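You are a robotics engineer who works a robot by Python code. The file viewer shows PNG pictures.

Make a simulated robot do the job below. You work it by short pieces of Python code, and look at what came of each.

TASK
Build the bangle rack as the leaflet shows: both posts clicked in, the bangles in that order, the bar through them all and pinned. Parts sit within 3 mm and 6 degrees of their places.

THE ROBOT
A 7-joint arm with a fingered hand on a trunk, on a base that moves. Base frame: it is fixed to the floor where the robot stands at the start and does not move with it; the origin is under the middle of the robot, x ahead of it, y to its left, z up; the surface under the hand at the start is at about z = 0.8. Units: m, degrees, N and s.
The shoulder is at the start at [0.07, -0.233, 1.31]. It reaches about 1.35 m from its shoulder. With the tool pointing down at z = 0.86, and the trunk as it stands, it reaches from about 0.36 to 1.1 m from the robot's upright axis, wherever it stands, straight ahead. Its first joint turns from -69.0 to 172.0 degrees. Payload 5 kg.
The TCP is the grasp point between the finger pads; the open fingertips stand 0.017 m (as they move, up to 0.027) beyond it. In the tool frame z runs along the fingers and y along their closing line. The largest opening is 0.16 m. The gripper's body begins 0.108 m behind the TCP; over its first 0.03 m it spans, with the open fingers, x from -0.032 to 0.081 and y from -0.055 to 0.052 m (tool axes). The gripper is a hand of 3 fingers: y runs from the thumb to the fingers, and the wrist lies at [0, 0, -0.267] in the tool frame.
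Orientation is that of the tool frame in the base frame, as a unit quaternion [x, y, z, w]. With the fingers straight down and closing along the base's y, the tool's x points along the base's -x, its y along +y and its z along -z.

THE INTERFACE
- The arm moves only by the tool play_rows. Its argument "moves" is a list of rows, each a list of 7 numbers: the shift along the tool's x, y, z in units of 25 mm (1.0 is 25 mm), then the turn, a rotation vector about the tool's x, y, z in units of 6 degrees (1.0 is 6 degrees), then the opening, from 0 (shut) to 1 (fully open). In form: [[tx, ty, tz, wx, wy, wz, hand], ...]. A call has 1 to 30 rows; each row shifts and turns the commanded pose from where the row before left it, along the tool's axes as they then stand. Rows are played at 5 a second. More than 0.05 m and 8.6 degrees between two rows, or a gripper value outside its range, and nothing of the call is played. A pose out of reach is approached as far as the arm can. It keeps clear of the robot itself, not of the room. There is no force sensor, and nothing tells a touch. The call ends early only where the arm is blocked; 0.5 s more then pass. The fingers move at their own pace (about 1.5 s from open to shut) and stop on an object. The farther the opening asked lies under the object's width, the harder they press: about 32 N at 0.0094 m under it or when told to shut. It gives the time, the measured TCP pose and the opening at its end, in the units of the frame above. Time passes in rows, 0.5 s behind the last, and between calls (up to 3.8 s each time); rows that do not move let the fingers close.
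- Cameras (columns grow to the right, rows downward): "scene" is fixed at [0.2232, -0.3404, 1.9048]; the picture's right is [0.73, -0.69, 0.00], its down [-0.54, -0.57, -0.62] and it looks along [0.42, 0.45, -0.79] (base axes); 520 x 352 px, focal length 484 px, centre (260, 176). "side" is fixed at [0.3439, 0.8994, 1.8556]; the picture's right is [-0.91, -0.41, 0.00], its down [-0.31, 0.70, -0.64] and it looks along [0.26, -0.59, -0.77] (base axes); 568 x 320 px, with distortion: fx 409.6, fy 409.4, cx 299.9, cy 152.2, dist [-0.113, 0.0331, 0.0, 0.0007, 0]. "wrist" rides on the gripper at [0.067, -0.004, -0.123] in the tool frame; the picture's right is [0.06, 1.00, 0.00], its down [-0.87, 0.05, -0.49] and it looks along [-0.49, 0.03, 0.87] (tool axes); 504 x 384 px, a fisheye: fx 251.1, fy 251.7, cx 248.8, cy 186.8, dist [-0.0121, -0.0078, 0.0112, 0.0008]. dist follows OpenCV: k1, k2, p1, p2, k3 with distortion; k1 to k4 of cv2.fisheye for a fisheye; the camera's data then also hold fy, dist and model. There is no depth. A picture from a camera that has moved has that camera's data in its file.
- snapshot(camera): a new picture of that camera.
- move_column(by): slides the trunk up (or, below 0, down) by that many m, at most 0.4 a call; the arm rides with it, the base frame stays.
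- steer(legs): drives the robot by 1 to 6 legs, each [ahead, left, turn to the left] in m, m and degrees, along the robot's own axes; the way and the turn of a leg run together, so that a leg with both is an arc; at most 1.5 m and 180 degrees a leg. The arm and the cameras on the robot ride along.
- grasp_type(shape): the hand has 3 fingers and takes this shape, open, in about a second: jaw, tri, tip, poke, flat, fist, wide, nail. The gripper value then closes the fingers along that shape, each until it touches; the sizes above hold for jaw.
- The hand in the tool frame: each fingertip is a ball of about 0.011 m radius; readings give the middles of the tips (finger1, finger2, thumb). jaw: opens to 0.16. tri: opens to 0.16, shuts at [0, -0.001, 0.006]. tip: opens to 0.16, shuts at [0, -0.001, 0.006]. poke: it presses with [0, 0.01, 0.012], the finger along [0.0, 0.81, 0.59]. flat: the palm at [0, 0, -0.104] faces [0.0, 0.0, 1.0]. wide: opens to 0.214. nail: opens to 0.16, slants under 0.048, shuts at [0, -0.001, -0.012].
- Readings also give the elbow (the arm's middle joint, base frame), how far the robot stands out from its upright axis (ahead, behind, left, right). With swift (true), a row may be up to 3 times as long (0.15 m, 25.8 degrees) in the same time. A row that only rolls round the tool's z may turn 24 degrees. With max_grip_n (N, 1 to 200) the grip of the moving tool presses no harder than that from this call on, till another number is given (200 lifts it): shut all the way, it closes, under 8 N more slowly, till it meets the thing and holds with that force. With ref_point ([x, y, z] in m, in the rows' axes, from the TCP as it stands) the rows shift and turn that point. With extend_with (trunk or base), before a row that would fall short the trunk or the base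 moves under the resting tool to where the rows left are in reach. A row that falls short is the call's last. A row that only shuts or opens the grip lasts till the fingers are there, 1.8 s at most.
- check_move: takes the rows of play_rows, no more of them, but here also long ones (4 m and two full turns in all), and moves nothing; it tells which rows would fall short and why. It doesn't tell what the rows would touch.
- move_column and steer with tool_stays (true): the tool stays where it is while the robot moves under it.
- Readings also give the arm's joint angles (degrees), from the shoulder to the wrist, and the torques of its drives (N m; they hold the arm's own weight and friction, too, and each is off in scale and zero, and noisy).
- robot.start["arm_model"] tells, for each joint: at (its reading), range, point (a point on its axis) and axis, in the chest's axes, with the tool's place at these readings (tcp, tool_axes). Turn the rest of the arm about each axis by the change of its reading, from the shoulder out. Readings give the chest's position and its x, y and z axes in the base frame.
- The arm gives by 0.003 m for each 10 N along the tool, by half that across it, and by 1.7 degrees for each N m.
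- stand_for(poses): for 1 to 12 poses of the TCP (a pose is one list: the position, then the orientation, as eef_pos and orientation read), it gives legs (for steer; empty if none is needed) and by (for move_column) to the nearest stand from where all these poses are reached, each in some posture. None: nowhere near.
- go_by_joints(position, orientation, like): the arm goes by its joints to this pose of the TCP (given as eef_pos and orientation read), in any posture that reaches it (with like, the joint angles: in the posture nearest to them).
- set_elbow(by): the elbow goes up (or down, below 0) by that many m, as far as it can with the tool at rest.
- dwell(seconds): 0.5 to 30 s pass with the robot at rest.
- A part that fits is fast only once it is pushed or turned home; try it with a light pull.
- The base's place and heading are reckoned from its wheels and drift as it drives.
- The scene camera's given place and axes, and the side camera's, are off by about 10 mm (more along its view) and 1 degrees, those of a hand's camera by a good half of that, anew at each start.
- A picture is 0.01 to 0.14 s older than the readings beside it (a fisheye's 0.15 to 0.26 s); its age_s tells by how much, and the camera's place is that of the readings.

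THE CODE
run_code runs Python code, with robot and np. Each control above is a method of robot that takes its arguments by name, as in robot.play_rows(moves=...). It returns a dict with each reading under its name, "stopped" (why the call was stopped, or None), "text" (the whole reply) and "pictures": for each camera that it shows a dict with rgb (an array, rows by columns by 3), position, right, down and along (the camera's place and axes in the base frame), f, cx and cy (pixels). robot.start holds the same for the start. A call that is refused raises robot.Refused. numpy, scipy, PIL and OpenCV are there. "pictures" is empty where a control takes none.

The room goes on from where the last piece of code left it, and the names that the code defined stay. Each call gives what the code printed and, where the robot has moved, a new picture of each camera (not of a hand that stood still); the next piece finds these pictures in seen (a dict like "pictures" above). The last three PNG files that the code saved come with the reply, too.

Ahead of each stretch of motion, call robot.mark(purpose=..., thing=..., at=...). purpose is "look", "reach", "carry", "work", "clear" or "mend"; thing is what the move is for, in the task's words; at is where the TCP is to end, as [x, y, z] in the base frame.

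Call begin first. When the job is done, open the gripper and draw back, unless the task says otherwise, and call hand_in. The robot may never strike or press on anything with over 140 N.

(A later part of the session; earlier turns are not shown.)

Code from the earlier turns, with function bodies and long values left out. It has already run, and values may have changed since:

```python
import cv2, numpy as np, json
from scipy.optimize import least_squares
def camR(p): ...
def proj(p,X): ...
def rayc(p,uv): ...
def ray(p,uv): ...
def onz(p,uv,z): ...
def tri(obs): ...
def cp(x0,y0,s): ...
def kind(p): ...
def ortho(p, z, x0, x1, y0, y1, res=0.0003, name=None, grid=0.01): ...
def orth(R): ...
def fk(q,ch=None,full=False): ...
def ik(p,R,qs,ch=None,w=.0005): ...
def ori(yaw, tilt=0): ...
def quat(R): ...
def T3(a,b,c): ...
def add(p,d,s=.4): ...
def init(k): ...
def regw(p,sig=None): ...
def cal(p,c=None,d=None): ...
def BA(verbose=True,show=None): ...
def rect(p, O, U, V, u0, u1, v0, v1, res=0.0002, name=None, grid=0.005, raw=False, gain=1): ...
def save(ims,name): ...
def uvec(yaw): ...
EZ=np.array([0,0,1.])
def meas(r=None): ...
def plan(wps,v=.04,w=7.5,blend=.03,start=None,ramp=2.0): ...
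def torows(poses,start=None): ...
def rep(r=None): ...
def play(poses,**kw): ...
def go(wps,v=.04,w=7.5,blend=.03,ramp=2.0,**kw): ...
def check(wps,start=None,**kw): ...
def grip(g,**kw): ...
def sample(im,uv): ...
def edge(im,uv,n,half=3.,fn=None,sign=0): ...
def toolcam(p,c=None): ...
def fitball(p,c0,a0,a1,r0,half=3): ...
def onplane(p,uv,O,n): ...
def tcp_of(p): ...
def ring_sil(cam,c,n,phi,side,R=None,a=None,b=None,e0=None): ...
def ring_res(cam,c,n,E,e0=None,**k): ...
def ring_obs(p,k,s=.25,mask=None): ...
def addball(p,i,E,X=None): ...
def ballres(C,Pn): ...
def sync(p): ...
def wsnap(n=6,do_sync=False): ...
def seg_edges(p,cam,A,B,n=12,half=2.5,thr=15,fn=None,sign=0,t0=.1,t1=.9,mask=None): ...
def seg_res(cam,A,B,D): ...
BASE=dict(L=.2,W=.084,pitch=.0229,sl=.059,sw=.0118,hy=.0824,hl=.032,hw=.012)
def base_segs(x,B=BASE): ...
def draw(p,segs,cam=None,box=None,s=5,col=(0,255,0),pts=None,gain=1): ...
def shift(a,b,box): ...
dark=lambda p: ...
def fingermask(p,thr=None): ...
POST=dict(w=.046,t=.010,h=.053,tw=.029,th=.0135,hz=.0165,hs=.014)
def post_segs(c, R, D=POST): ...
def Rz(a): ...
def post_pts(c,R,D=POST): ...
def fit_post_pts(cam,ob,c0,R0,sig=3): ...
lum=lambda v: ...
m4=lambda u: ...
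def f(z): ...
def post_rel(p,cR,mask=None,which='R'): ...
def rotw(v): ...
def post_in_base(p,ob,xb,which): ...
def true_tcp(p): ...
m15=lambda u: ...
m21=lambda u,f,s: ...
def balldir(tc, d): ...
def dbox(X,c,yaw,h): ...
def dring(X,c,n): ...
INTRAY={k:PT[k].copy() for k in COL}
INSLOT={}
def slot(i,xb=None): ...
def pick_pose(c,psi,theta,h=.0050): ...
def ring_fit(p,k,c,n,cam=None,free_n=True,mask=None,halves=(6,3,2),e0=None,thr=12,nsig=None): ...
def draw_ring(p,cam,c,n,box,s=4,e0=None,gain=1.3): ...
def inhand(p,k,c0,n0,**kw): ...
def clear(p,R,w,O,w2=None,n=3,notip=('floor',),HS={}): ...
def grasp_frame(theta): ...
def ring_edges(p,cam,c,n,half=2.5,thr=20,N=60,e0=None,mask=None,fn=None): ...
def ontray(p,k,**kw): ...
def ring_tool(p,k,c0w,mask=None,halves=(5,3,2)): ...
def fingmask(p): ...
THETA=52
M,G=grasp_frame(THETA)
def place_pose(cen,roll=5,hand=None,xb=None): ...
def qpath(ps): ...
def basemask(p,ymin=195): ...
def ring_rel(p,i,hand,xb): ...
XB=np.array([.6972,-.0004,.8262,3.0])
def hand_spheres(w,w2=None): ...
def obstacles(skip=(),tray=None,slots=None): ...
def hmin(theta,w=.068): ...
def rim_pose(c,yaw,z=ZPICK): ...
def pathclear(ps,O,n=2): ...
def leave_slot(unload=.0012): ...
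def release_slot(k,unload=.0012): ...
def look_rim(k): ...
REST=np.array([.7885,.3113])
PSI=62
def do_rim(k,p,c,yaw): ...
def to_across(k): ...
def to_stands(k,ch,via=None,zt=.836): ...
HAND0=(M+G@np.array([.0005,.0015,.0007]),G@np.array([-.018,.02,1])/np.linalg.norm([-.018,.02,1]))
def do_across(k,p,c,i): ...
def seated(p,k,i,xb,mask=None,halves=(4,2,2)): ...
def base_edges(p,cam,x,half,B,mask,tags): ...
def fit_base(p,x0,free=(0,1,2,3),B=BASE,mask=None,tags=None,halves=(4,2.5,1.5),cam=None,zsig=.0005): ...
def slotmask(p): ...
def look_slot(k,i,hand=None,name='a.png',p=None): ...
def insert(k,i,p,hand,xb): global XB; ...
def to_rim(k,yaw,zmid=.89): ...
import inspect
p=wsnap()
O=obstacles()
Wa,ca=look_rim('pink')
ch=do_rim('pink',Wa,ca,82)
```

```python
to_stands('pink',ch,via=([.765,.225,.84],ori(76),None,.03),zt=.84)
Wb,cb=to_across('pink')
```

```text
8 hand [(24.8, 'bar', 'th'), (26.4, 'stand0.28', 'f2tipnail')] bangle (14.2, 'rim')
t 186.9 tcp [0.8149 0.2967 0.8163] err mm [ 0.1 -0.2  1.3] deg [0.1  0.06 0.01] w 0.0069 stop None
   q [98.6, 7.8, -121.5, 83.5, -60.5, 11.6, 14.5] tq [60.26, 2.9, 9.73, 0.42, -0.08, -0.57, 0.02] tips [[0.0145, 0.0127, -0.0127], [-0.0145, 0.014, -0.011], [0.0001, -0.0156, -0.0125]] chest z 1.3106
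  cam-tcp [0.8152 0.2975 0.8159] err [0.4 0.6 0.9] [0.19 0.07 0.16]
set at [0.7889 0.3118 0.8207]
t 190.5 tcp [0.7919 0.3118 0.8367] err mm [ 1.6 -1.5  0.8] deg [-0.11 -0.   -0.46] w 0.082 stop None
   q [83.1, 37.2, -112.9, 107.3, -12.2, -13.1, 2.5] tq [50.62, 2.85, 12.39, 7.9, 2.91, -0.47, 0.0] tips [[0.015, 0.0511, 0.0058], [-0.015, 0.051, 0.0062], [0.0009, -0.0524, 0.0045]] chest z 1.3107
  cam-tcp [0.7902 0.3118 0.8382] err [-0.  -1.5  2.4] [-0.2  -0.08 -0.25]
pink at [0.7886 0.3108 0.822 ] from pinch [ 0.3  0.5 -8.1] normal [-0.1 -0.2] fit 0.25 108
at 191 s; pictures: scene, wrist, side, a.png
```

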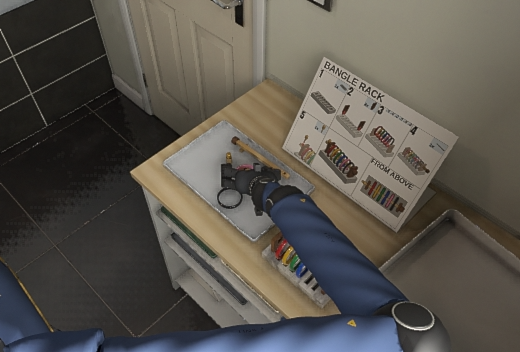

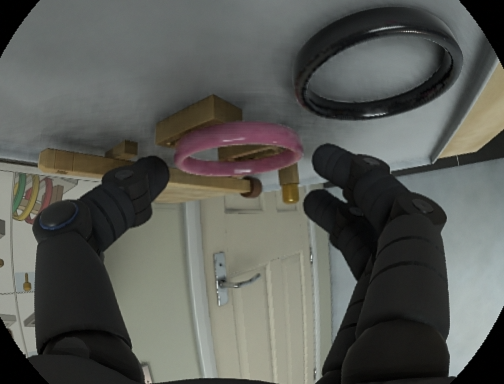

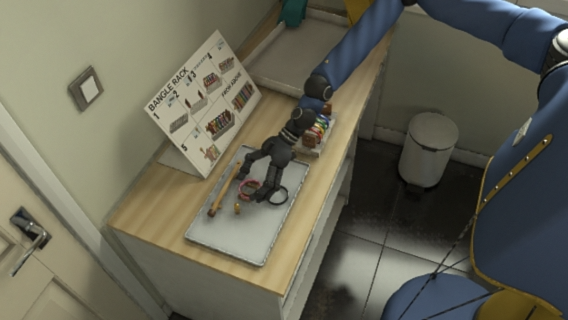

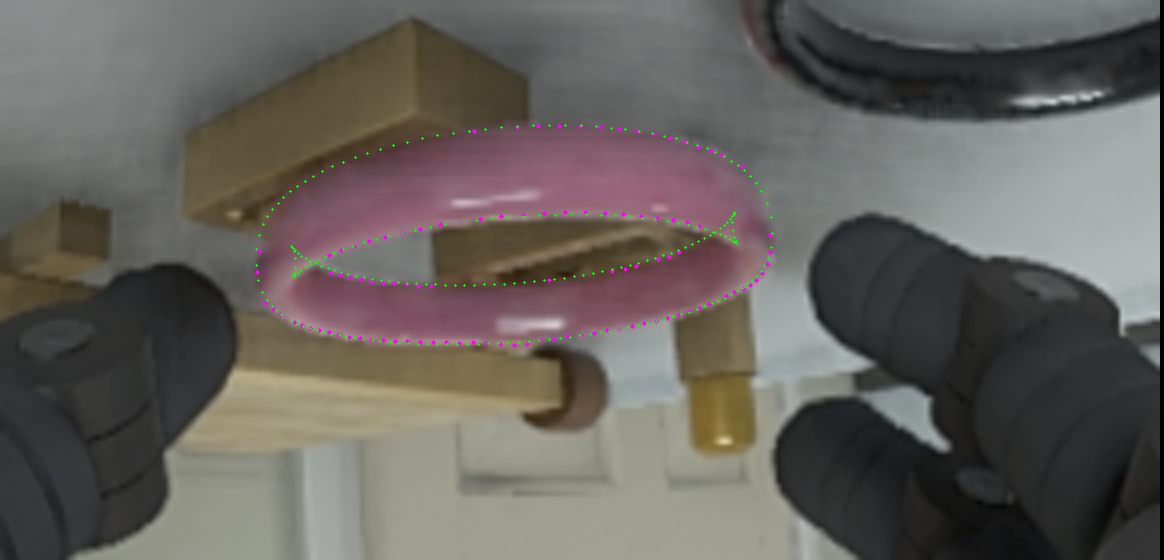

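```python
Wc,hand,xb=do_across('pink',Wb,cb,4)
```

```text
t 191.8 tcp [0.79   0.3098 0.828 ] err mm [-0.5 -1.4 -2.5] deg [ 0.08  0.   -0.07] w 0.0769 stop None
   q [83.2, 36.9, -113.9, 107.0, -11.2, -13.0, 2.3] tq [51.44, 1.51, 12.52, 7.41, 2.84, -0.22, 0.05] tips [[0.0142, 0.0489, 0.0057], [-0.0153, 0.0488, 0.0056], [0.0001, -0.0513, 0.0046]] chest z 1.3079
t 192.8 tcp [0.7905 0.3101 0.8282] err mm [ 0.  -1.1 -2.3] deg [ 0.08  0.   -0.07] w 0.0681 stop None
   q [83.2, 36.9, -113.9, 106.9, -11.2, -13.0, 2.4] tq [51.32, 2.39, 12.24, 8.5, 2.93, -0.35, 0.01] tips [[0.0147, 0.0461, 0.0041], [-0.0146, 0.0393, 0.0036], [0.0006, -0.0433, 0.0026]] chest z 1.3079
27 hand [(8.9, 'postL', 'thtip'), (10.6, 'postL', 'thtipnail')] bangle (12.0, 'slot3')
t 198.5 tcp [ 0.6976 -0.0441  0.8646] err mm [ 0.  -1.  -3.1] deg [-0.15  0.14  0.1 ] w 0.0685 stop None
   q [83.6, 67.3, -101.9, 109.1, -43.2, 17.5, 138.1] tq [39.11, 5.43, 13.07, 7.25, 1.91, 0.15, -0.02] tips [[0.0154, 0.0439, 0.0041], [-0.0145, 0.0382, 0.0034], [0.0006, -0.0433, 0.0026]] chest z 1.3127
  cam-tcp [ 0.6967 -0.0428  0.865 ] err [-0.9  0.3 -2.7] [-0.07  0.17  0.15]
ring in hand: from pinch [0.2 1.7 2.3] normal [0.5 1. ] fit 0.22 104
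base [ 0.6957 -0.0002  0.8191  3.1811] 0.13 84
centre-slot [ 0.7 -2.2 47.6] bottom [ 0.7 -1.3 11.6] normal (x,z) deg [-0.  -1.5]
at 199 s; pictures: scene, wrist, side, a.png
```

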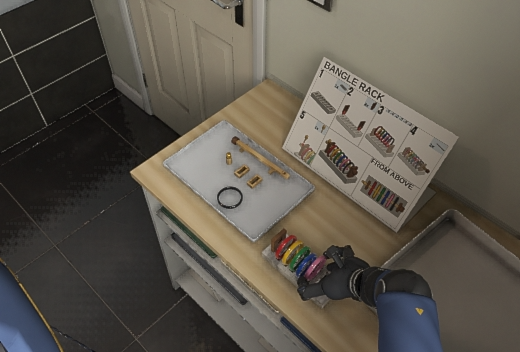

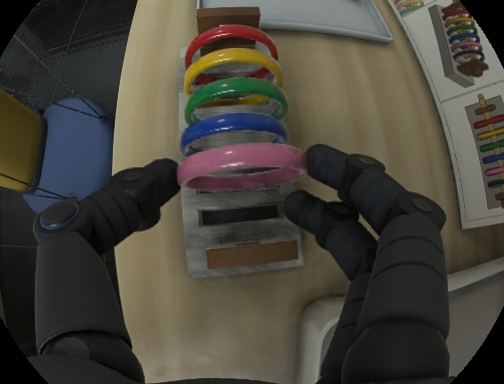

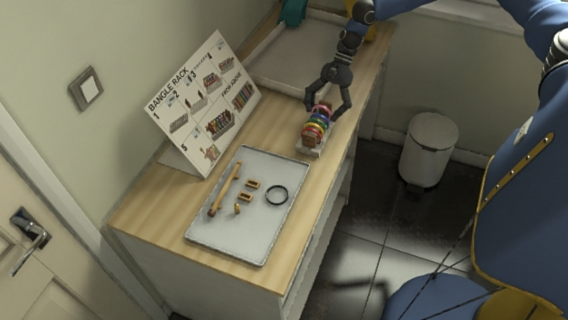

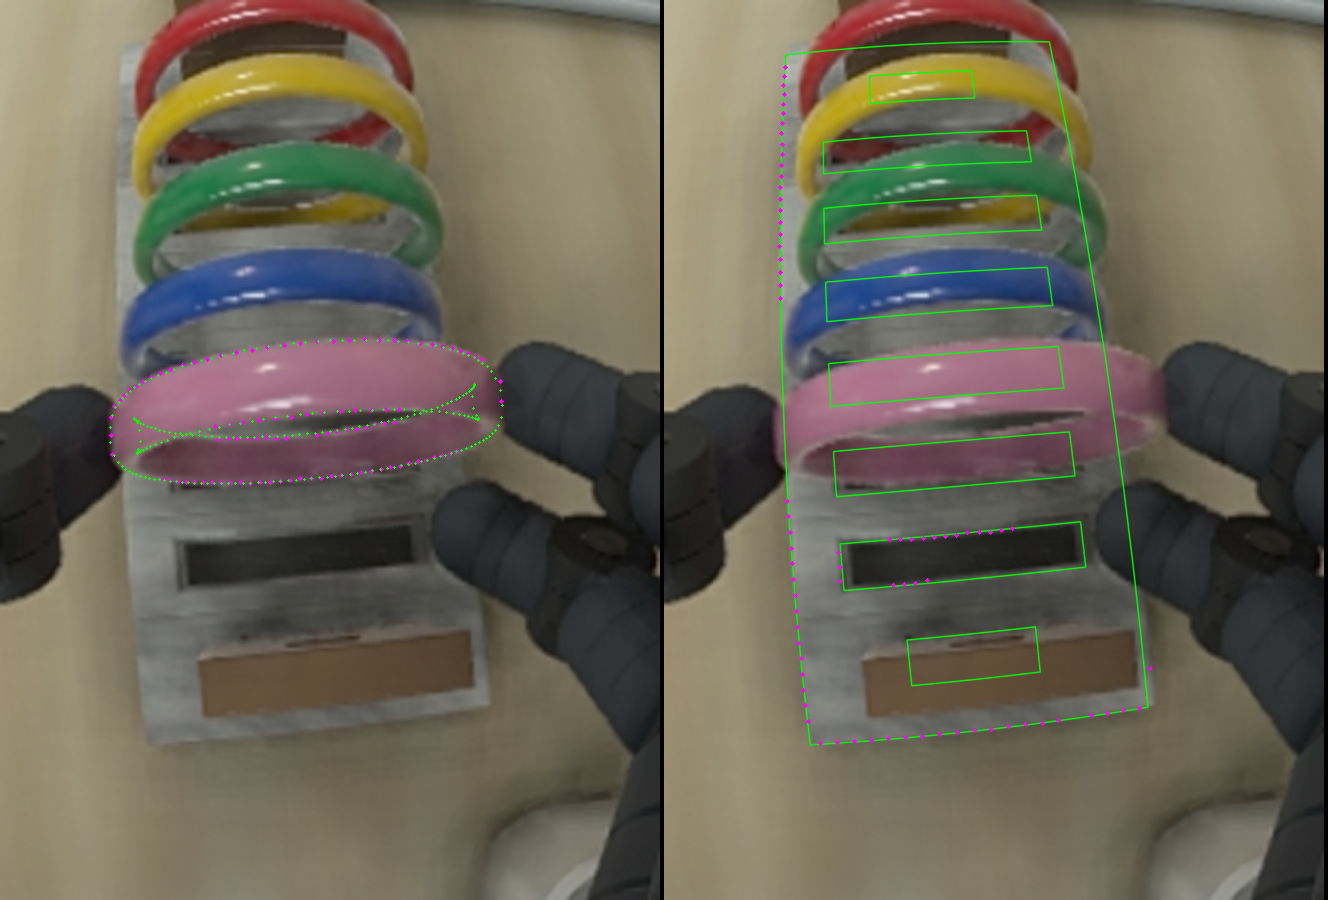

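```python
print(BASE,POST)
def fit_rack(p,x0,mask=None,tags=None,halves=(4,2.5,1.5),free=(0,1,2,3),posts=('R',),ptags=('topr','topl','topn','topf'),zsig=.002,H=.0545):
    cam=cal(p); x=np.array(x0,float)
    def segs(y):
        sg=[s for s in base_segs(y) if tags is None or tags(s[0])]; ux,uy=uvec(y[3])
        for s in posts:
            sg+=[(s+t,A,B) for t,A,B in post_segs(y[:3]+uy*BASE['hy']*(1 if s=='L' else -1)+EZ*H,np.c_[ux,uy,EZ]) if t in ptags]
        return sg
    for half in halves:
        Es=[]
        for i,(t,A,B) in enumerate(segs(x)):
            E=seg_edges(p,cam,A,B,n=max(5,int(np.linalg.norm(B-A)/.004)),half=half,thr=10,mask=mask)
            if len(E): Es.append((i,np.array([ray(cam,e)@camR(cam) for e in E]),E))
        def f(z):
            y=x.copy(); y[list(free)]=z; sg=segs(y); return np.r_[np.concatenate([seg_res(cam,sg[i][1],sg[i][2],D) for i,D,E in Es]),(y[2]-.8258)/zsig]
        s=least_squares(f,x[list(free)],loss='soft_l1',f_scale=.3,x_scale=[.001 if i<3 else .3 for i in free]); x[list(free)]=s.x
    sg=segs(x); fit_rack.E=Es; fit_rack.segs=sg
    print({sg[i][0]:(len(E),round(float(np.median(seg_res(cam,sg[i][1],sg[i][2],D))),2)) for i,D,E in Es})
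    return x,round(float(np.median(np.abs(s.fun))),2),len(s.fun)
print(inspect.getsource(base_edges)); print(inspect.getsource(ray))
p=wsnap(); ims=[]
for free in((0,1,2,3),(0,1,3)):
    x,e,m=fit_rack(p,XB,mask=lambda u:slotmask(p)(u) or (u[1]<140 and u[0]>186),tags=lambda t:t[0]=='B' or t[:2]=='s5',free=free); print(x,e,m); ring_rel(p,4,hand,x)
    ims.append(draw(p,fit_rack.segs,box=(140,30,360,330),s=3,pts=np.vstack([e[2] for e in fit_rack.E]),gain=1.3))
save(ims,'a.png')
```

```text
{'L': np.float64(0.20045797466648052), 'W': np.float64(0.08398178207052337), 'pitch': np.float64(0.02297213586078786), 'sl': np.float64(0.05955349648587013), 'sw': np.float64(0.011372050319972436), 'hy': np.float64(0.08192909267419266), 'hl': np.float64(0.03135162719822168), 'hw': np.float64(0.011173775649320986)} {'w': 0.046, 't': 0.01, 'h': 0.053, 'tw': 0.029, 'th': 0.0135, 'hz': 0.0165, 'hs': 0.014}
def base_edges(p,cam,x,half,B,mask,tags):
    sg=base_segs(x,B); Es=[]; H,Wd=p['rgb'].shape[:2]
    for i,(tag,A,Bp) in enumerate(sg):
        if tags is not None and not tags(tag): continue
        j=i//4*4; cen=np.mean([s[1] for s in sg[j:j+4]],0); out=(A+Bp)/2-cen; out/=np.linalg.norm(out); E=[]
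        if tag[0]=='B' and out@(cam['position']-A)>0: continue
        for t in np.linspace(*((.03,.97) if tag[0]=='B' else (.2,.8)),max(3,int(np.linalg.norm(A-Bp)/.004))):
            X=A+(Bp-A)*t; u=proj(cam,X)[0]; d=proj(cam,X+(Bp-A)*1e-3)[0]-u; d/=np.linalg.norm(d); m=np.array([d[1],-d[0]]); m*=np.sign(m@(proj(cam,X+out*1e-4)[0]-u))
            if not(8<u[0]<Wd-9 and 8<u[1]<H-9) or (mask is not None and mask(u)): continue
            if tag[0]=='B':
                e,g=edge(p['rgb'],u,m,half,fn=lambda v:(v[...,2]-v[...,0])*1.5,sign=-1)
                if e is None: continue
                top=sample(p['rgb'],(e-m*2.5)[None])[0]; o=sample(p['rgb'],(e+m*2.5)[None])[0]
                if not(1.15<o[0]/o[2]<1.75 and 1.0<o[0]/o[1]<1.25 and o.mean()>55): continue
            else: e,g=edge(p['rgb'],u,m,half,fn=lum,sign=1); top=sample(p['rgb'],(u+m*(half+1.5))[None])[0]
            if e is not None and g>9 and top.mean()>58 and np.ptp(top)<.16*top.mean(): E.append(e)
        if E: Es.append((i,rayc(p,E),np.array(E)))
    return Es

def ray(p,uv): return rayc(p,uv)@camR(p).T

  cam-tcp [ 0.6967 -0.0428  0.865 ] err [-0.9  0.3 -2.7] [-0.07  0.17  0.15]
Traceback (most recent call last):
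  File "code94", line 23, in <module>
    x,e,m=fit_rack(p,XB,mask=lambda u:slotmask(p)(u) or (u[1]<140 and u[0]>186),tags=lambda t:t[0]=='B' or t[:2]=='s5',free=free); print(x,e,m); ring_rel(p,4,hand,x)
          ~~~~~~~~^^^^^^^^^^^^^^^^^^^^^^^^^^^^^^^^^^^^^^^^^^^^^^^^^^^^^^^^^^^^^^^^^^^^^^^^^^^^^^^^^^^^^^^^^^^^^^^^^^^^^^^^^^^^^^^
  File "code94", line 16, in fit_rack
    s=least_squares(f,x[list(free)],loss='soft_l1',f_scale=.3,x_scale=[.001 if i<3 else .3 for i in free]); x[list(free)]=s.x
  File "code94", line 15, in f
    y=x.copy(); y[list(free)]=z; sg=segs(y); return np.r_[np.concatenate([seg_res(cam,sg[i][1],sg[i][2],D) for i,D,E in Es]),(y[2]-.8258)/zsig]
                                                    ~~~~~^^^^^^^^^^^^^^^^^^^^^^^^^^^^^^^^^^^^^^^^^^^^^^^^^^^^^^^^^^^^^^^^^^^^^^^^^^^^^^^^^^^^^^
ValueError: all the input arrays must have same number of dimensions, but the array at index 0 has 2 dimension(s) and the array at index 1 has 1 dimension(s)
at 199 s; pictures: none, as the robot has not moved
```

```python
def fit_rack(p,x0,mask=None,tags=None,halves=(4,2.5,1.5),free=(0,1,2,3),posts=('R',),ptags=('topr','topl','topn','topf'),zsig=.002,H=.0545):
    cam=cal(p); x=np.array(x0,float)
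    def segs(y):
        sg=base_segs(y); ux,uy=uvec(y[3])
        for s in posts:
            sg+=[(s+t,A,B) for t,A,B in post_segs(y[:3]+uy*BASE['hy']*(1 if s=='L' else -1)+EZ*H,np.c_[ux,uy,EZ]) if t in ptags]
        return sg
    nb=len(base_segs(x))
    for half in halves:
        Es=base_edges(p,cam,x,half,BASE,mask,tags)
        for i,(t,A,B) in enumerate(segs(x)):
            if i<nb: continue
            E=seg_edges(p,cam,A,B,n=max(5,int(np.linalg.norm(B-A)/.004)),half=half,thr=10,mask=mask,t0=.15,t1=.85)
            if len(E): Es.append((i,rayc(p,E),E))
        def f(z):
            y=x.copy(); y[list(free)]=z; sg=segs(y); return np.r_[np.concatenate([seg_res(cam,sg[i][1],sg[i][2],D) for i,D,E in Es]),(y[2]-.8258)/zsig]
        s=least_squares(f,x[list(free)],loss='soft_l1',f_scale=.3,x_scale=[.001 if i<3 else .3 for i in free]); x[list(free)]=s.x
    sg=segs(x); fit_rack.E=Es; fit_rack.segs=sg
    print({sg[i][0]:(len(E),round(float(np.median(seg_res(cam,sg[i][1],sg[i][2],D))),2)) for i,D,E in Es})
    return x,round(float(np.median(np.abs(s.fun))),2),len(s.fun)
ims=[]
for free in((0,1,2,3),(0,1,3)):
    x,e,m=fit_rack(p,XB,mask=slotmask(p),tags=lambda t:t[0]=='B' or t[:2]=='s5',free=free); print(x,e,m); ring_rel(p,4,hand,x)
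    ims.append(draw(p,fit_rack.segs,box=(140,30,360,330),s=3,pts=np.vstack([e[2] for e in fit_rack.E]),gain=1.3))
save(ims,'a.png')
```

```text
{'Br': (18, -0.16), 'Bf': (3, -0.08), 'Bl': (1, 0.01), 'Bn': (37, 0.04), 's5r': (4, 0.57), 's5l': (4, -1.11), 's5n': (3, 1.09), 'Rtopr': (11, 0.16), 'Rtopl': (11, -0.11), 'Rtopn': (5, 0.22), 'Rtopf': (5, 0.09)}
[0.6963 0.0004 0.8231 3.2285] 0.14 103
centre-slot [ 0.  -2.8 43.7] bottom [ 0.  -1.8  7.6] normal (x,z) deg [-0.1 -1.5]
{'Br': (18, -0.28), 'Bf': (3, -1.0), 'Bn': (37, -0.05), 's5r': (4, 0.97), 's5n': (3, 1.2), 'Rtopr': (11, 0.11), 'Rtopl': (11, 0.25), 'Rtopn': (5, 0.14), 'Rtopf': (2, -1.47)}
[0.6967 0.0007 0.8256 3.154 ] 0.22 95
centre-slot [-0.3 -3.1 41.2] bottom [-0.3 -2.2  5.1] normal (x,z) deg [ 0.  -1.5]
at 199 s; pictures: a.png
```

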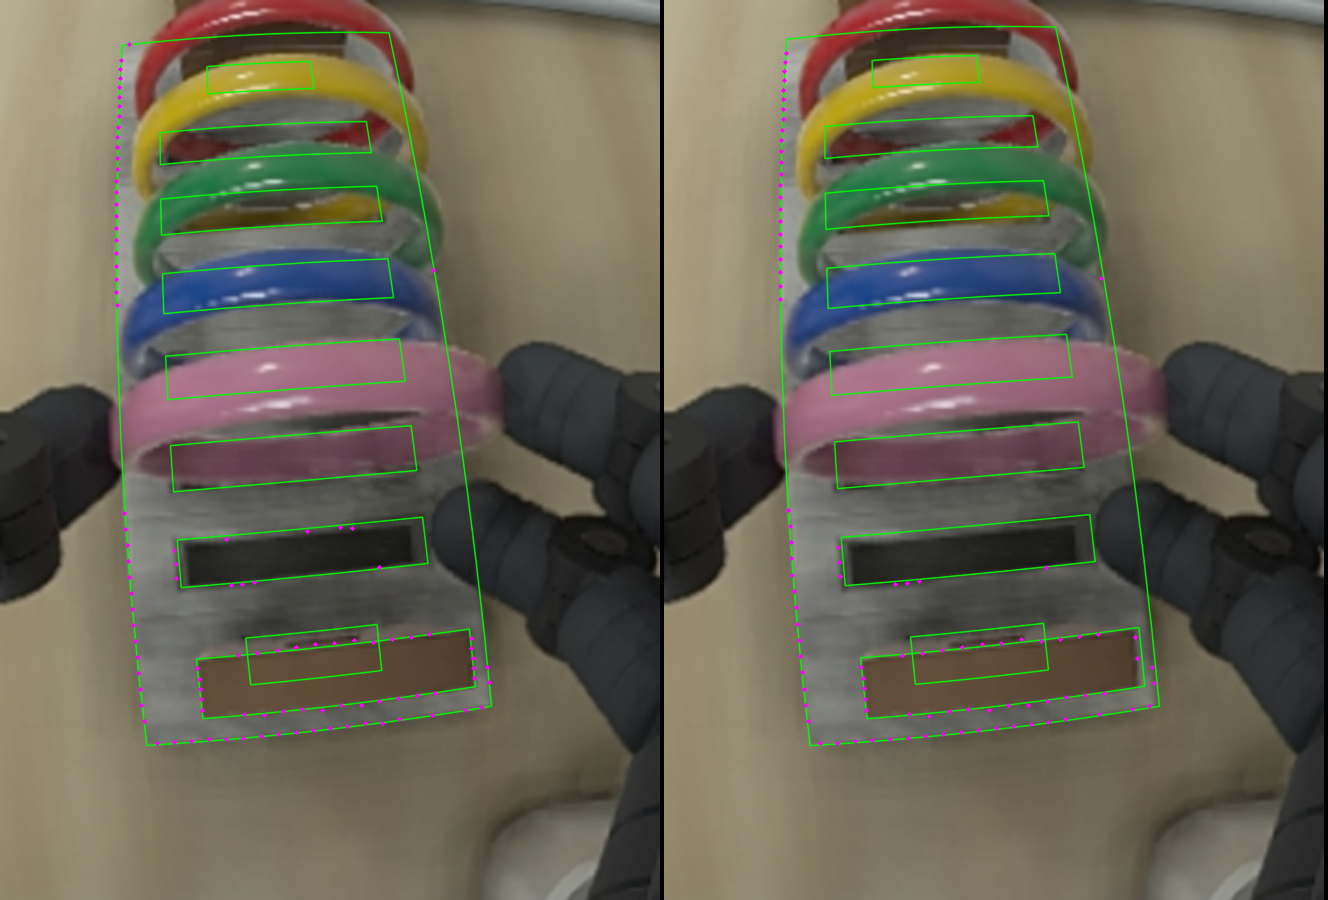

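```python
def look_slot(k,i,hand=None,name='a.png',p=None,**kw):
    p=p or wsnap(); c,n=inhand(p,k,*(hand or HAND0),nsig=.1,**kw)
    v=c-toolcam(p)['position']; v/=np.linalg.norm(v); c=c-v*.7*((c-M)@G[:,0]-.0008)
    xb,e,m=fit_rack(p,XB,mask=slotmask(p),halves=(5,3,2),tags=lambda t:t[0]=='B' or (t[0]=='s' and int(t[1])>i)); print('base',xb,e,m)
    ring_rel(p,i,(c,n),xb)
    im=draw_ring(p,toolcam(p),c,n,(140,30,360,330),s=3,e0=np.array([0,1.,0]))
    save([im,draw(p,fit_rack.segs,box=(140,30,360,330),s=3,pts=np.vstack([e[2] for e in fit_rack.E]),gain=1.3)],name)
    return p,(c,n),xb
XB0=XB.copy(); xb=np.array([.6963,0.0,.8231,3.2])
try: insert('pink',4,Wc,hand,xb)
finally: XB=XB0.copy()
```

```text
t 200.0 tcp [ 0.6962 -0.0392  0.8486] err mm [0.  0.6 2.5] deg [ 0.33 -0.64 -0.  ] w 0.0682 stop None
   q [83.6, 66.6, -103.8, 109.1, -41.7, 15.7, 137.6] tq [34.03, 6.15, 8.64, 5.45, 0.39, -0.71, 0.09] tips [[0.0154, 0.0439, 0.0041], [-0.0145, 0.0382, 0.0034], [0.0006, -0.0433, 0.0026]] chest z 1.3116
  cam-tcp [ 0.6969 -0.0389  0.8487] err [0.7 0.9 2.6] [ 0.29 -0.76  0.09]
ring in hand: from pinch [-0.8  2.   2.7] normal [-3.3  1. ] fit 0.29 80
{'Br': (3, -0.41), 'Bf': (1, 0.94), 'Bl': (1, 0.44), 'Bn': (38, 0.0), 's5r': (1, -1.34), 's5l': (11, -1.1), 's5n': (1, 0.68), 'Rtopr': (11, 0.08), 'Rtopl': (11, -0.19), 'Rtopn': (5, 0.1), 'Rtopf': (5, -0.0)}
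base [ 0.6974 -0.0005  0.8262  3.3408] 0.13 89
centre-slot [-0.4  1.8 24.5] bottom [ -0.5  -0.2 -11.6] normal (x,z) deg [-0.6  3.2]
at 200 s; pictures: scene, wrist, side, b.png
```

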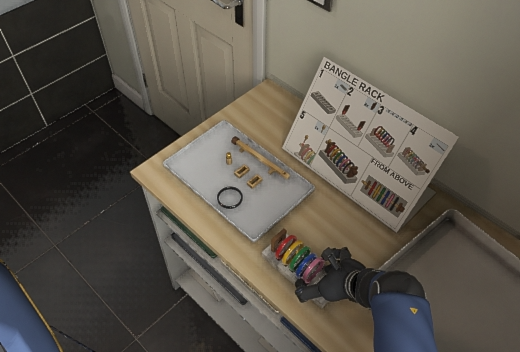

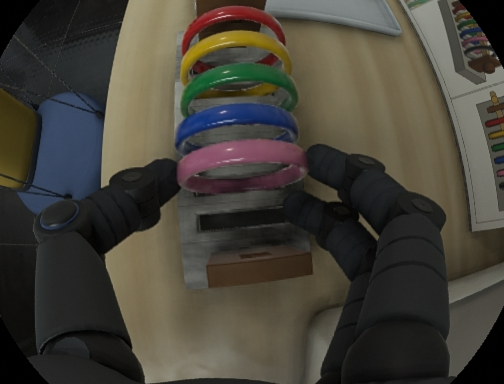

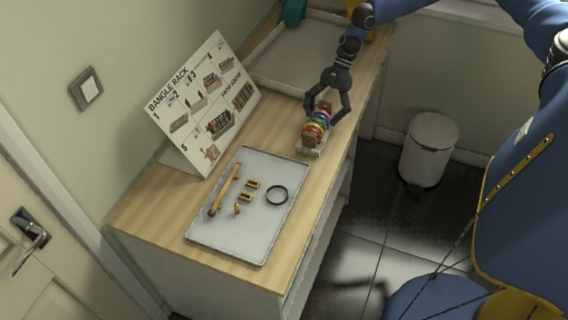

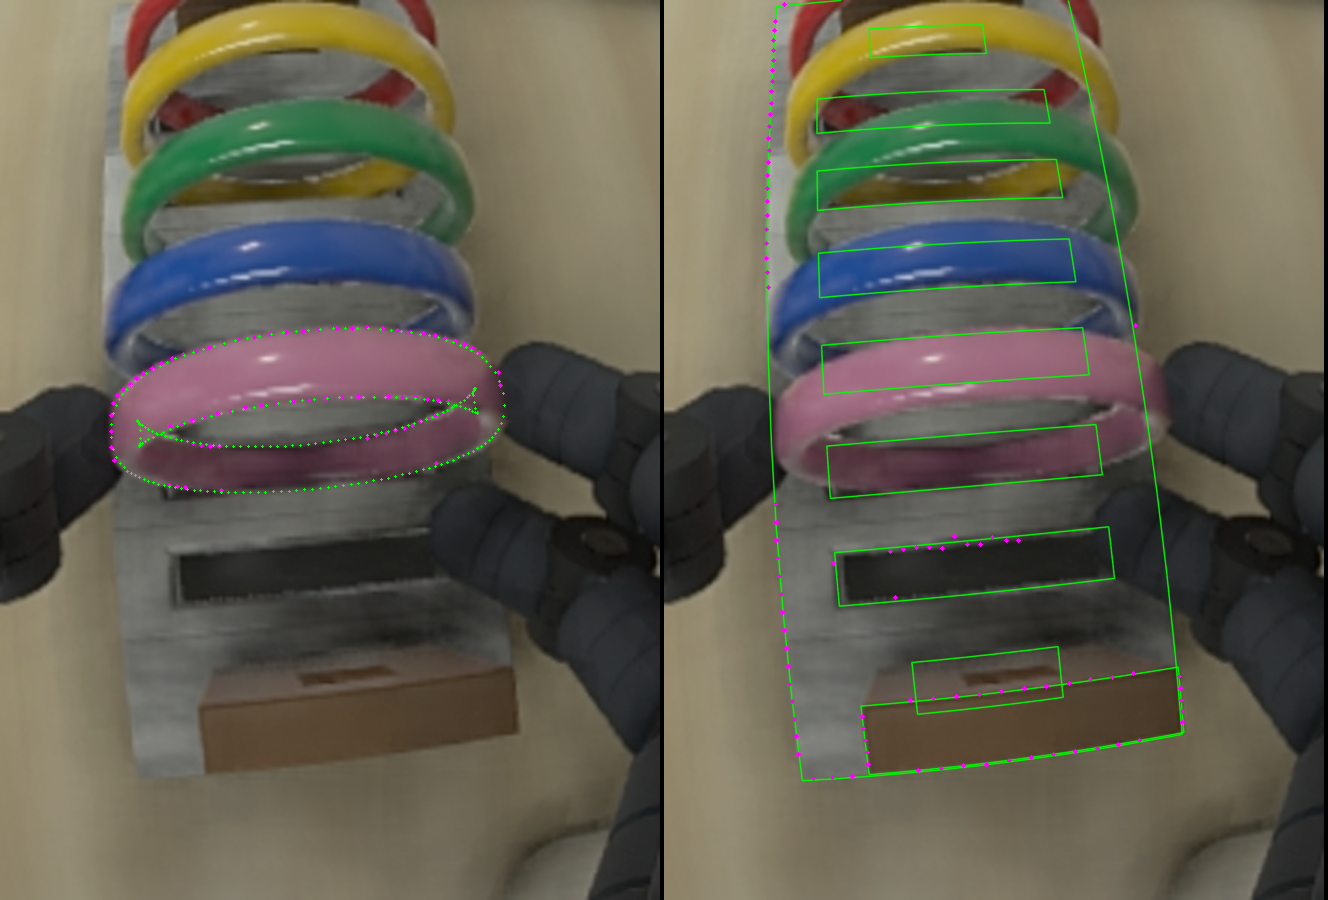

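```python
release_slot('pink',.0015)
p=wsnap()
x,e,m=fit_rack(p,XB,tags=lambda t:t[0]=='B' or t[:2]=='s5',mask=fingmask(p)); print(x,e,m)
for i,k in INSLOT.items():
    try: seated(p,k,i,x)
    except Exception as e: print(k,e)
O=obstacles();O.pop('floor');O.pop('black')
for yaw in range(0,130,10): print(yaw,clear(*rim_pose(INTRAY['black'],yaw),.015,O))
```

```text
t 202.8 tcp [ 0.6942 -0.0386  0.8804] err mm [-2.   1.2  0.8] deg [ 0.25 -0.33 -0.15] w 0.0857 stop None
   q [85.4, 67.5, -102.0, 110.6, -44.5, 16.6, 139.4] tq [38.28, 4.54, 12.55, 6.13, 1.73, 0.23, -0.14] tips [[0.015, 0.053, 0.0056], [-0.015, 0.0541, 0.0075], [-0.0001, -0.0551, 0.0053]] chest z 1.3132
  cam-tcp [ 0.6959 -0.0395  0.8802] err [-0.3  0.3  0.6] [ 0.32 -0.33 -0.02]
{'Br': (19, -0.19), 'Bf': (5, 0.05), 'Bl': (2, 0.1), 'Bn': (44, 0.05), 'Rtopr': (11, 0.32), 'Rtopl': (3, -0.16), 'Rtopn': (5, 0.42), 'Rtopf': (4, -0.02)}
[ 0.6973 -0.0001  0.8274  3.3582] 0.16 94
red centre-slot [ 1.7  0.2 22. ] normal (x,z) deg [0.3 0.2] 0.27 132
yellow centre-slot [ 1.9 -0.3 23.2] normal (x,z) deg [-0.1 -0.1] 0.54 112
green centre-slot [ 2.   0.6 19.8] normal (x,z) deg [0.3 0.6] 0.35 115
blue centre-slot [-1.8  1.  16.7] normal (x,z) deg [0.5 0.8] 0.34 121
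pink centre-slot [-1.9 -0.1 21.9] normal (x,z) deg [ 0.3 -0.6] 0.07 63
0 [(25.9, 'rim', 'f1tip'), (41.3, 'stand0.28', 'f2'), (43.9, 'stand0.34', 'f2')]
10 [(22.5, 'rim', 'f1'), (40.0, 'stand0.28', 'f2tip'), (46.0, 'stand0.34', 'f2')]
20 [(19.0, 'rim', 'f1'), (38.6, 'stand0.28', 'f2tip'), (48.0, 'stand0.34', 'f2')]
30 [(17.8, 'rim', 'f1'), (37.8, 'stand0.28', 'f2tip'), (48.1, 'stand0.34', 'f2')]
40 [(16.2, 'rim', 'f1'), (29.5, 'stand0.28', 'th'), (46.8, 'stand0.34', 'f2tip')]
50 [(15.4, 'rim', 'f1'), (19.5, 'stand0.28', 'th'), (45.3, 'stand0.34', 'f2tip')]
60 [(9.0, 'stand0.28', 'th'), (15.3, 'rim', 'f1'), (44.6, 'stand0.34', 'f2tip')]
70 [(-0.9, 'stand0.28', 'th'), (16.0, 'rim', 'f1'), (43.5, 'stand0.34', 'thtip')]
80 [(-4.0, 'stand0.28', 'th'), (17.4, 'rim', 'f1'), (34.2, 'stand0.34', 'th')]
90 [(-4.4, 'stand0.28', 'th'), (17.8, 'rim', 'f1'), (23.9, 'stand0.34', 'th')]
100 [(-1.6, 'stand0.28', 'th'), (13.0, 'stand0.34', 'th'), (17.8, 'rim', 'f2')]
110 [(2.4, 'stand0.34', 'th'), (8.0, 'stand0.28', 'th'), (16.8, 'rim', 'f2')]
120 [(-2.1, 'stand0.34', 'th'), (15.7, 'rim', 'f2'), (18.2, 'stand0.28', 'th')]
at 203 s; pictures: scene, wrist, side
```

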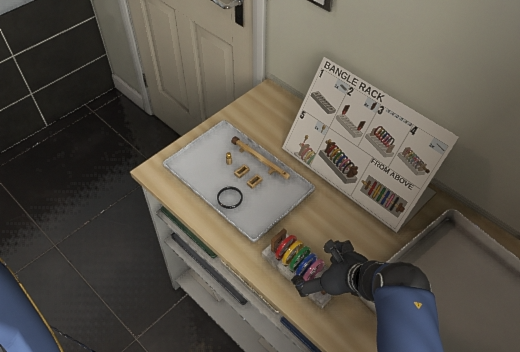

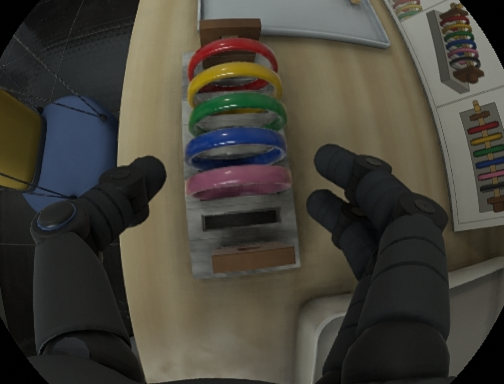

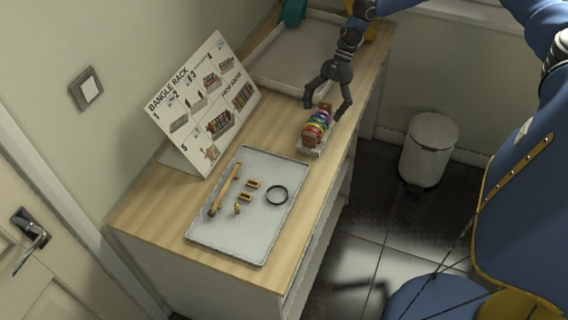

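```python
to_rim('black',52,zmid=.9)
Wa=wsnap()
from matplotlib.path import Path
```

```text
24 path [(13.2, 'black', 'f1tipnail'), (15.3, 'slot4', 'f2tip')] pick [(2.6, 'black', 'f1tip'), (15.3, 'rim', 'f1'), (17.4, 'stand0.28', 'th')]
t 208.0 tcp [0.7331 0.2728 0.8263] err mm [1.7 0.1 1.2] deg [-0.05  0.1  -0.3 ] w 0.0151 stop None
   q [101.9, 12.0, -122.7, 98.2, -58.8, 7.2, 33.3] tq [57.01, 2.7, 9.66, 1.8, -0.01, -0.58, 0.03] tips [[0.0152, 0.0178, -0.0125], [-0.0149, 0.0175, -0.0115], [-0.0007, -0.0195, -0.0127]] chest z 1.3088
  cam-tcp [0.7323 0.2728 0.8267] err [0.9 0.2 1.6] [ 0.    0.08 -0.17]
Traceback (most recent call last):
  File "code98", line 3, in <module>
    from matplotlib.path import Path
ModuleNotFoundError: No module named 'matplotlib'
at 208 s; pictures: scene, wrist, side
```

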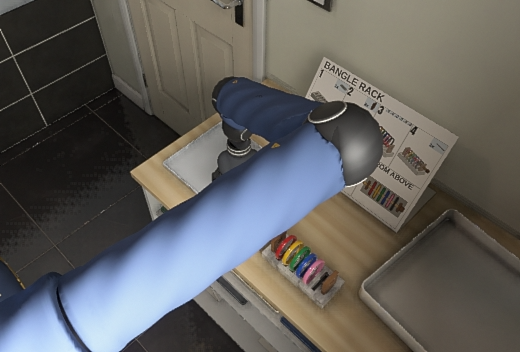

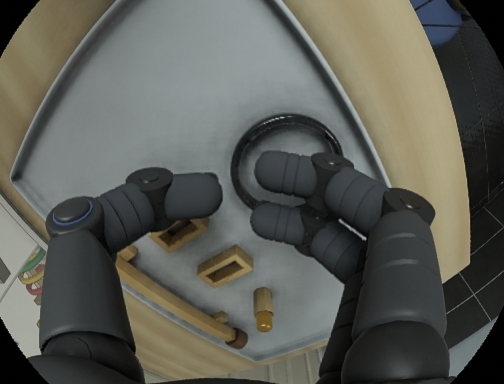

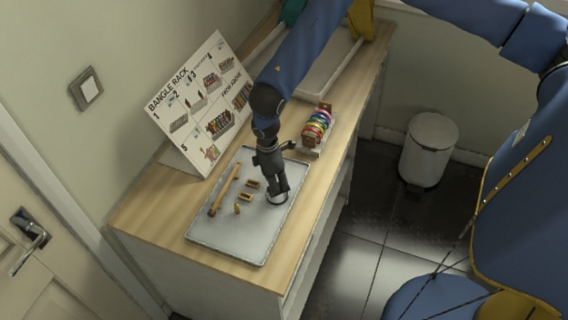

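```python
def polymask(*polys):
    im=np.zeros((384,504),np.uint8)
    for P in polys: cv2.fillPoly(im,[np.array(P,np.int32)],1)
    return lambda u,f=0,s=0: im[int(u[1]),int(u[0])]>0
fingmask0=fingmask
RIMMASK=polymask([(250,160),(260,146),(345,146),(440,200),(440,384),(245,384),(243,205),(250,196)],[(40,160),(226,166),(226,225),(40,260)])
fingmask=lambda p: RIMMASK
Wa,ca=look_rim('black')
```

```text
cam-tcp [0.7323 0.2728 0.8267] err [0.9 0.2 1.6] [ 0.    0.08 -0.17]
black [0.7076 0.2901 0.8094] expected [0.7086 0.2905 0.8101] in tool [ 1.7 30.  17.4] 0.41 86
at 208 s; pictures: a.png
```

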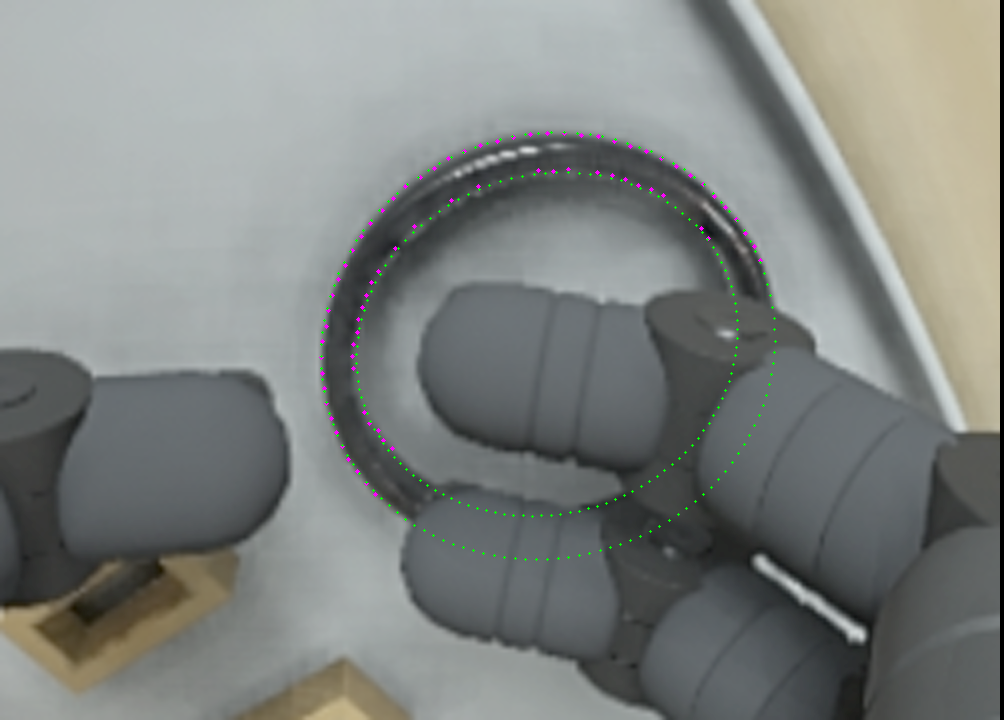

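```python
RIMMASK=polymask([(243,160),(256,146),(345,146),(440,200),(440,384),(240,384),(238,205),(243,196)],[(40,160),(236,168),(236,225),(40,260)])
ch=do_rim('black',Wa,ca,52)
```

```text
t 209.3 tcp [0.7308 0.2721 0.8018] err mm [ 0.4 -0.1 -1.2] deg [ 0.   0.  -0.3] w 0.0152 stop None
   q [100.1, 11.8, -123.2, 97.4, -58.1, 5.8, 32.9] tq [55.47, 2.12, 9.27, 2.68, -0.08, -0.48, 0.0] tips [[0.0152, 0.0178, -0.0125], [-0.015, 0.0183, -0.0118], [-0.0007, -0.0195, -0.0127]] chest z 1.3088
shoulder torque change -1.5
t 210.3 tcp [0.7308 0.272  0.8014] err mm [ 0.4 -0.2 -1.6] deg [ 0.   0.  -0.3] w 0.0088 stop None
   q [100.1, 11.8, -123.2, 97.4, -58.1, 5.8, 32.9] tq [56.85, 1.73, 9.52, 2.14, -0.15, -0.55, 0.06] tips [[0.0148, 0.0139, -0.0116], [-0.0152, 0.0132, -0.0123], [-0.0003, -0.0159, -0.0145]] chest z 1.3088
t 211.7 tcp [0.7304 0.2711 0.8299] err mm [-0.  -1.1  0.9] deg [ 0.   0.  -0.3] w 0.0082 stop None
   q [102.4, 12.1, -122.7, 98.7, -58.7, 7.4, 33.7] tq [55.26, 1.26, 9.47, 1.36, -0.21, -0.48, -0.04] tips [[0.0147, 0.0156, -0.0116], [-0.0152, 0.0132, -0.0123], [-0.0003, -0.0159, -0.0145]] chest z 1.3071
  cam-tcp [0.731  0.2713 0.8298] err [ 0.5 -0.9  0.7] [-0.03  0.02 -0.24]
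in hand [-0.0007  0.0299 -0.0086] [ 0.0294 -0.0035 -0.9996] 0.13 45
at 212 s; pictures: scene, wrist, side, b.png
```

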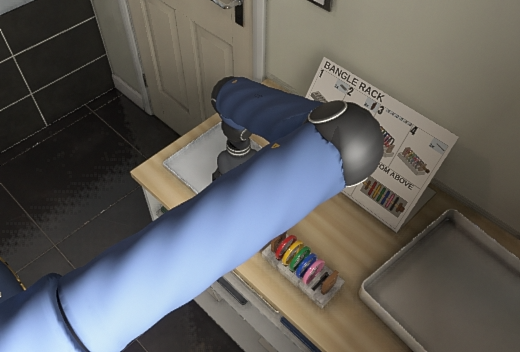

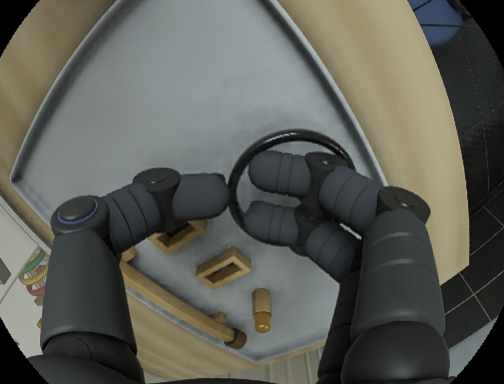

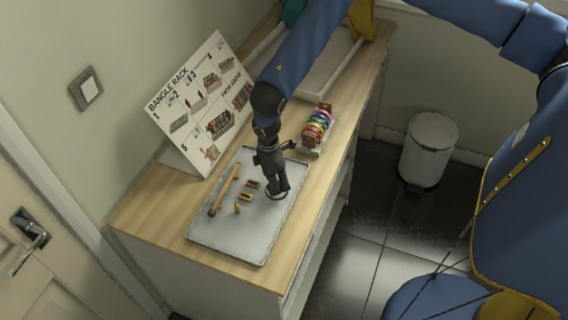

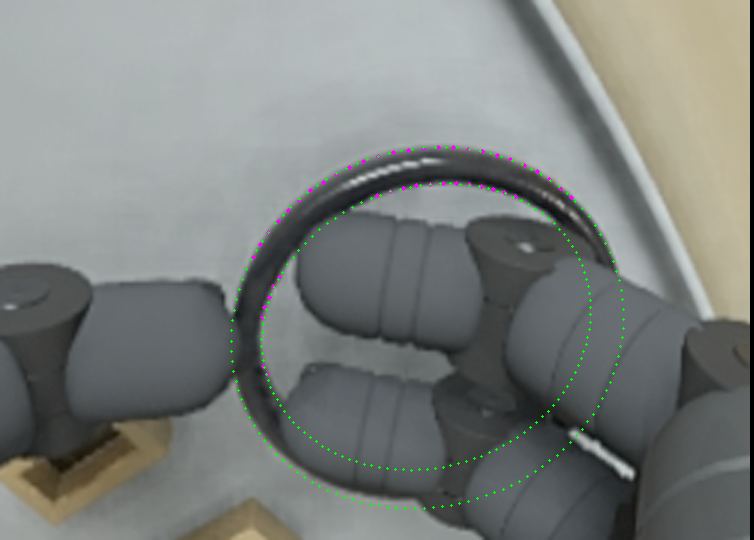

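```python
ch=np.array([-.0004,.0298,-.007])
to_stands('black',ch,via=([.755,.278,.84],None,None,.03),zt=.84)
ontray0=ontray
ACMASK=polymask([(30,160),(165,150),(174,165),(172,190),(130,260),(30,260)],[(306,145),(330,138),(450,180),(450,384),(298,384),(298,190)])
def ontray(p,k,**kw): return ontray0(p,k,mask=ACMASK,**kw)
Wb,cb=to_across('black')
```

```text
7 hand [(23.1, 'bar', 'th'), (26.1, 'stand0.28', 'thtipnail')] bangle (20.4, 'rim')
t 213.4 tcp [0.8147 0.2989 0.8139] err mm [ 0.1  1.9 -1.1] deg [ 0.12 -0.2   0.1 ] w 0.0084 stop None
   q [100.5, 6.4, -125.2, 84.1, -57.1, 13.3, 16.4] tq [57.82, 3.02, 7.98, -0.18, 0.25, -0.77, -0.09] tips [[0.0147, 0.0156, -0.0116], [-0.0152, 0.0132, -0.0123], [-0.0003, -0.0159, -0.0145]] chest z 1.3094
  cam-tcp [0.8148 0.2989 0.8142] err [ 0.2  2.  -0.8] [ 0.08 -0.11  0.21]
set at [0.7886 0.3131 0.8207]
t 217.0 tcp [0.7901 0.3137 0.8342] err mm [ 0.1 -0.9 -1.7] deg [-0.   -0.15  0.13] w 0.0814 stop None
   q [85.6, 35.9, -117.1, 107.0, -9.1, -12.6, 3.7] tq [51.11, 2.08, 12.17, 7.55, 2.95, -0.45, -0.04] tips [[0.0144, 0.0523, 0.0068], [-0.0153, 0.0531, 0.0054], [0.0004, -0.0531, 0.0061]] chest z 1.3104
  cam-tcp [0.7907 0.3141 0.8346] err [ 0.7 -0.6 -1.3] [-0.22 -0.22  0.15]
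black at [0.7895 0.3136 0.8192] from pinch [ 1.   0.3 -7.2] normal [-0.1 -0.3] fit 0.32 125
at 217 s; pictures: scene, wrist, side, a.png
```

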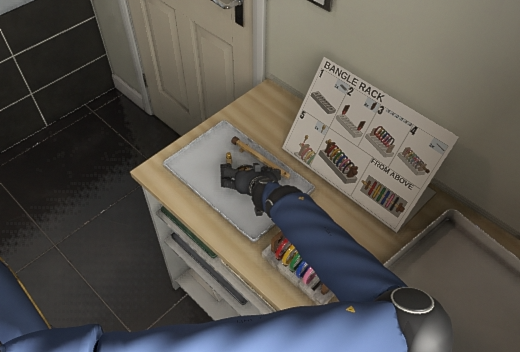

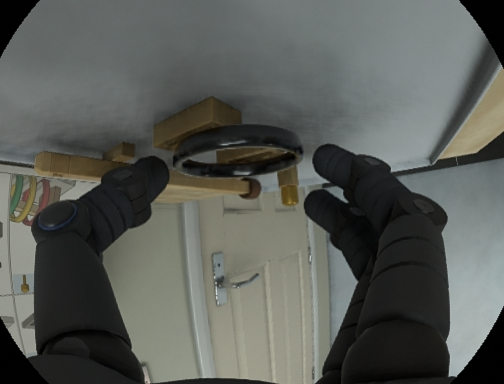

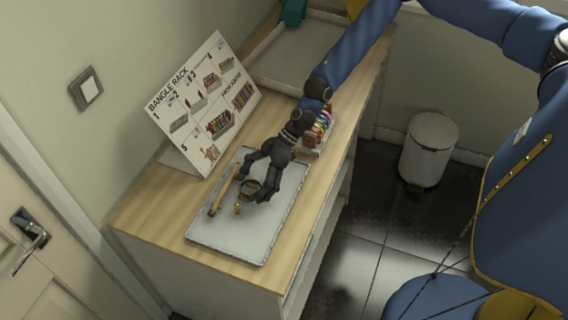

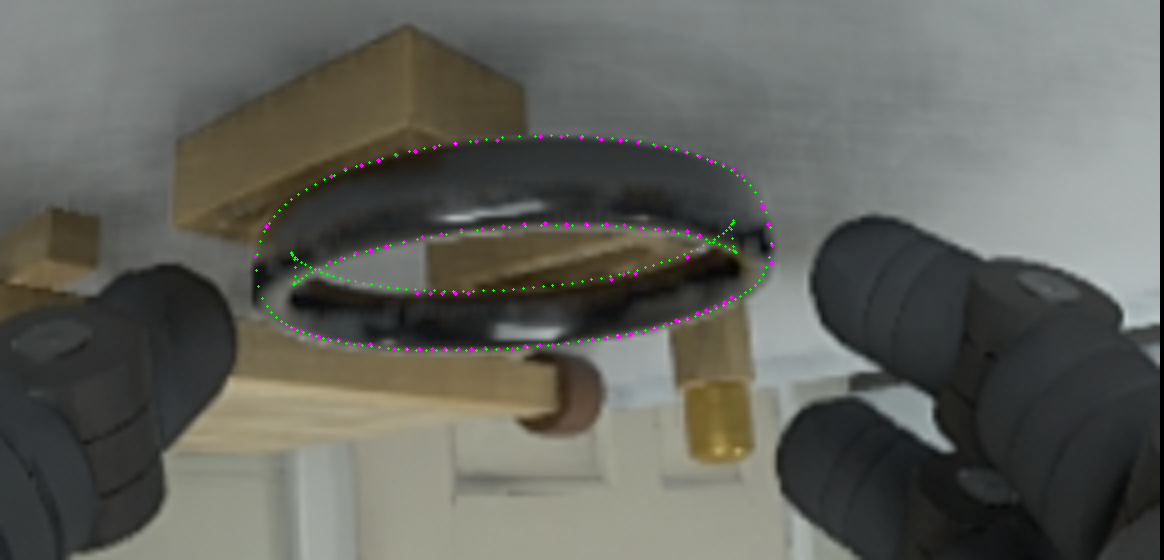

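```python
ph,Rh=place_pose(slot(5)+EZ*.0246,8,HAND0); O=obstacles(); O.pop('floor'); print('seated pose clearance',clear(ph,Rh,.068,O,w2=.056))
Wc,hand,xb=do_across('black',Wb,cb,5)
```

```text
seated pose clearance [(1.0, 'postR', 'f2tip'), (5.6, 'base', 'f2tipnail'), (9.6, 'slot4', 'thtip')]
t 218.2 tcp [0.7908 0.3124 0.8286] err mm [-0.5 -1.3  0.8] deg [ 0.21 -0.04 -0.18] w 0.0768 stop None
   q [85.2, 35.9, -117.1, 106.7, -8.8, -12.5, 3.3] tq [51.44, 1.61, 12.4, 7.76, 2.84, -0.43, 0.01] tips [[0.0148, 0.0493, 0.0061], [-0.0149, 0.0491, 0.006], [0.0004, -0.0518, 0.0046]] chest z 1.3104
t 219.2 tcp [0.7908 0.3124 0.8285] err mm [-0.5 -1.3  0.7] deg [ 0.21  0.07 -0.02] w 0.0691 stop None
   q [85.2, 35.9, -117.1, 106.7, -8.8, -12.5, 3.3] tq [51.12, 1.95, 12.14, 7.49, 2.99, -0.39, 0.02] tips [[0.0146, 0.0453, 0.0042], [-0.015, 0.0394, 0.0041], [-0.0004, -0.0445, 0.0033]] chest z 1.3104
27 hand [(3.4, 'postR', 'f2tip'), (3.4, 'postR', 'f2tip')] bangle (12.0, 'slot4')
Traceback (most recent call last):
  File "code102", line 2, in <module>
    Wc,hand,xb=do_across('black',Wb,cb,5)
               ~~~~~~~~~^^^^^^^^^^^^^^^^^
  File "code78", line 17, in do_across
    pc=sorted(clear(p_,R_,.068,O,w2=.06,n=1)[0] for p_,R_,g in ps[3:])[:2]; print(len(ps),'hand',pc,'bangle',min(rc)); assert pc[0][0]>4 and min(rc)[0]>4
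                                                                                                                              ^^^^^^^^^^^^^^^^^^^^^^^^^^^
AssertionError
at 219 s; pictures: scene, wrist, side
```

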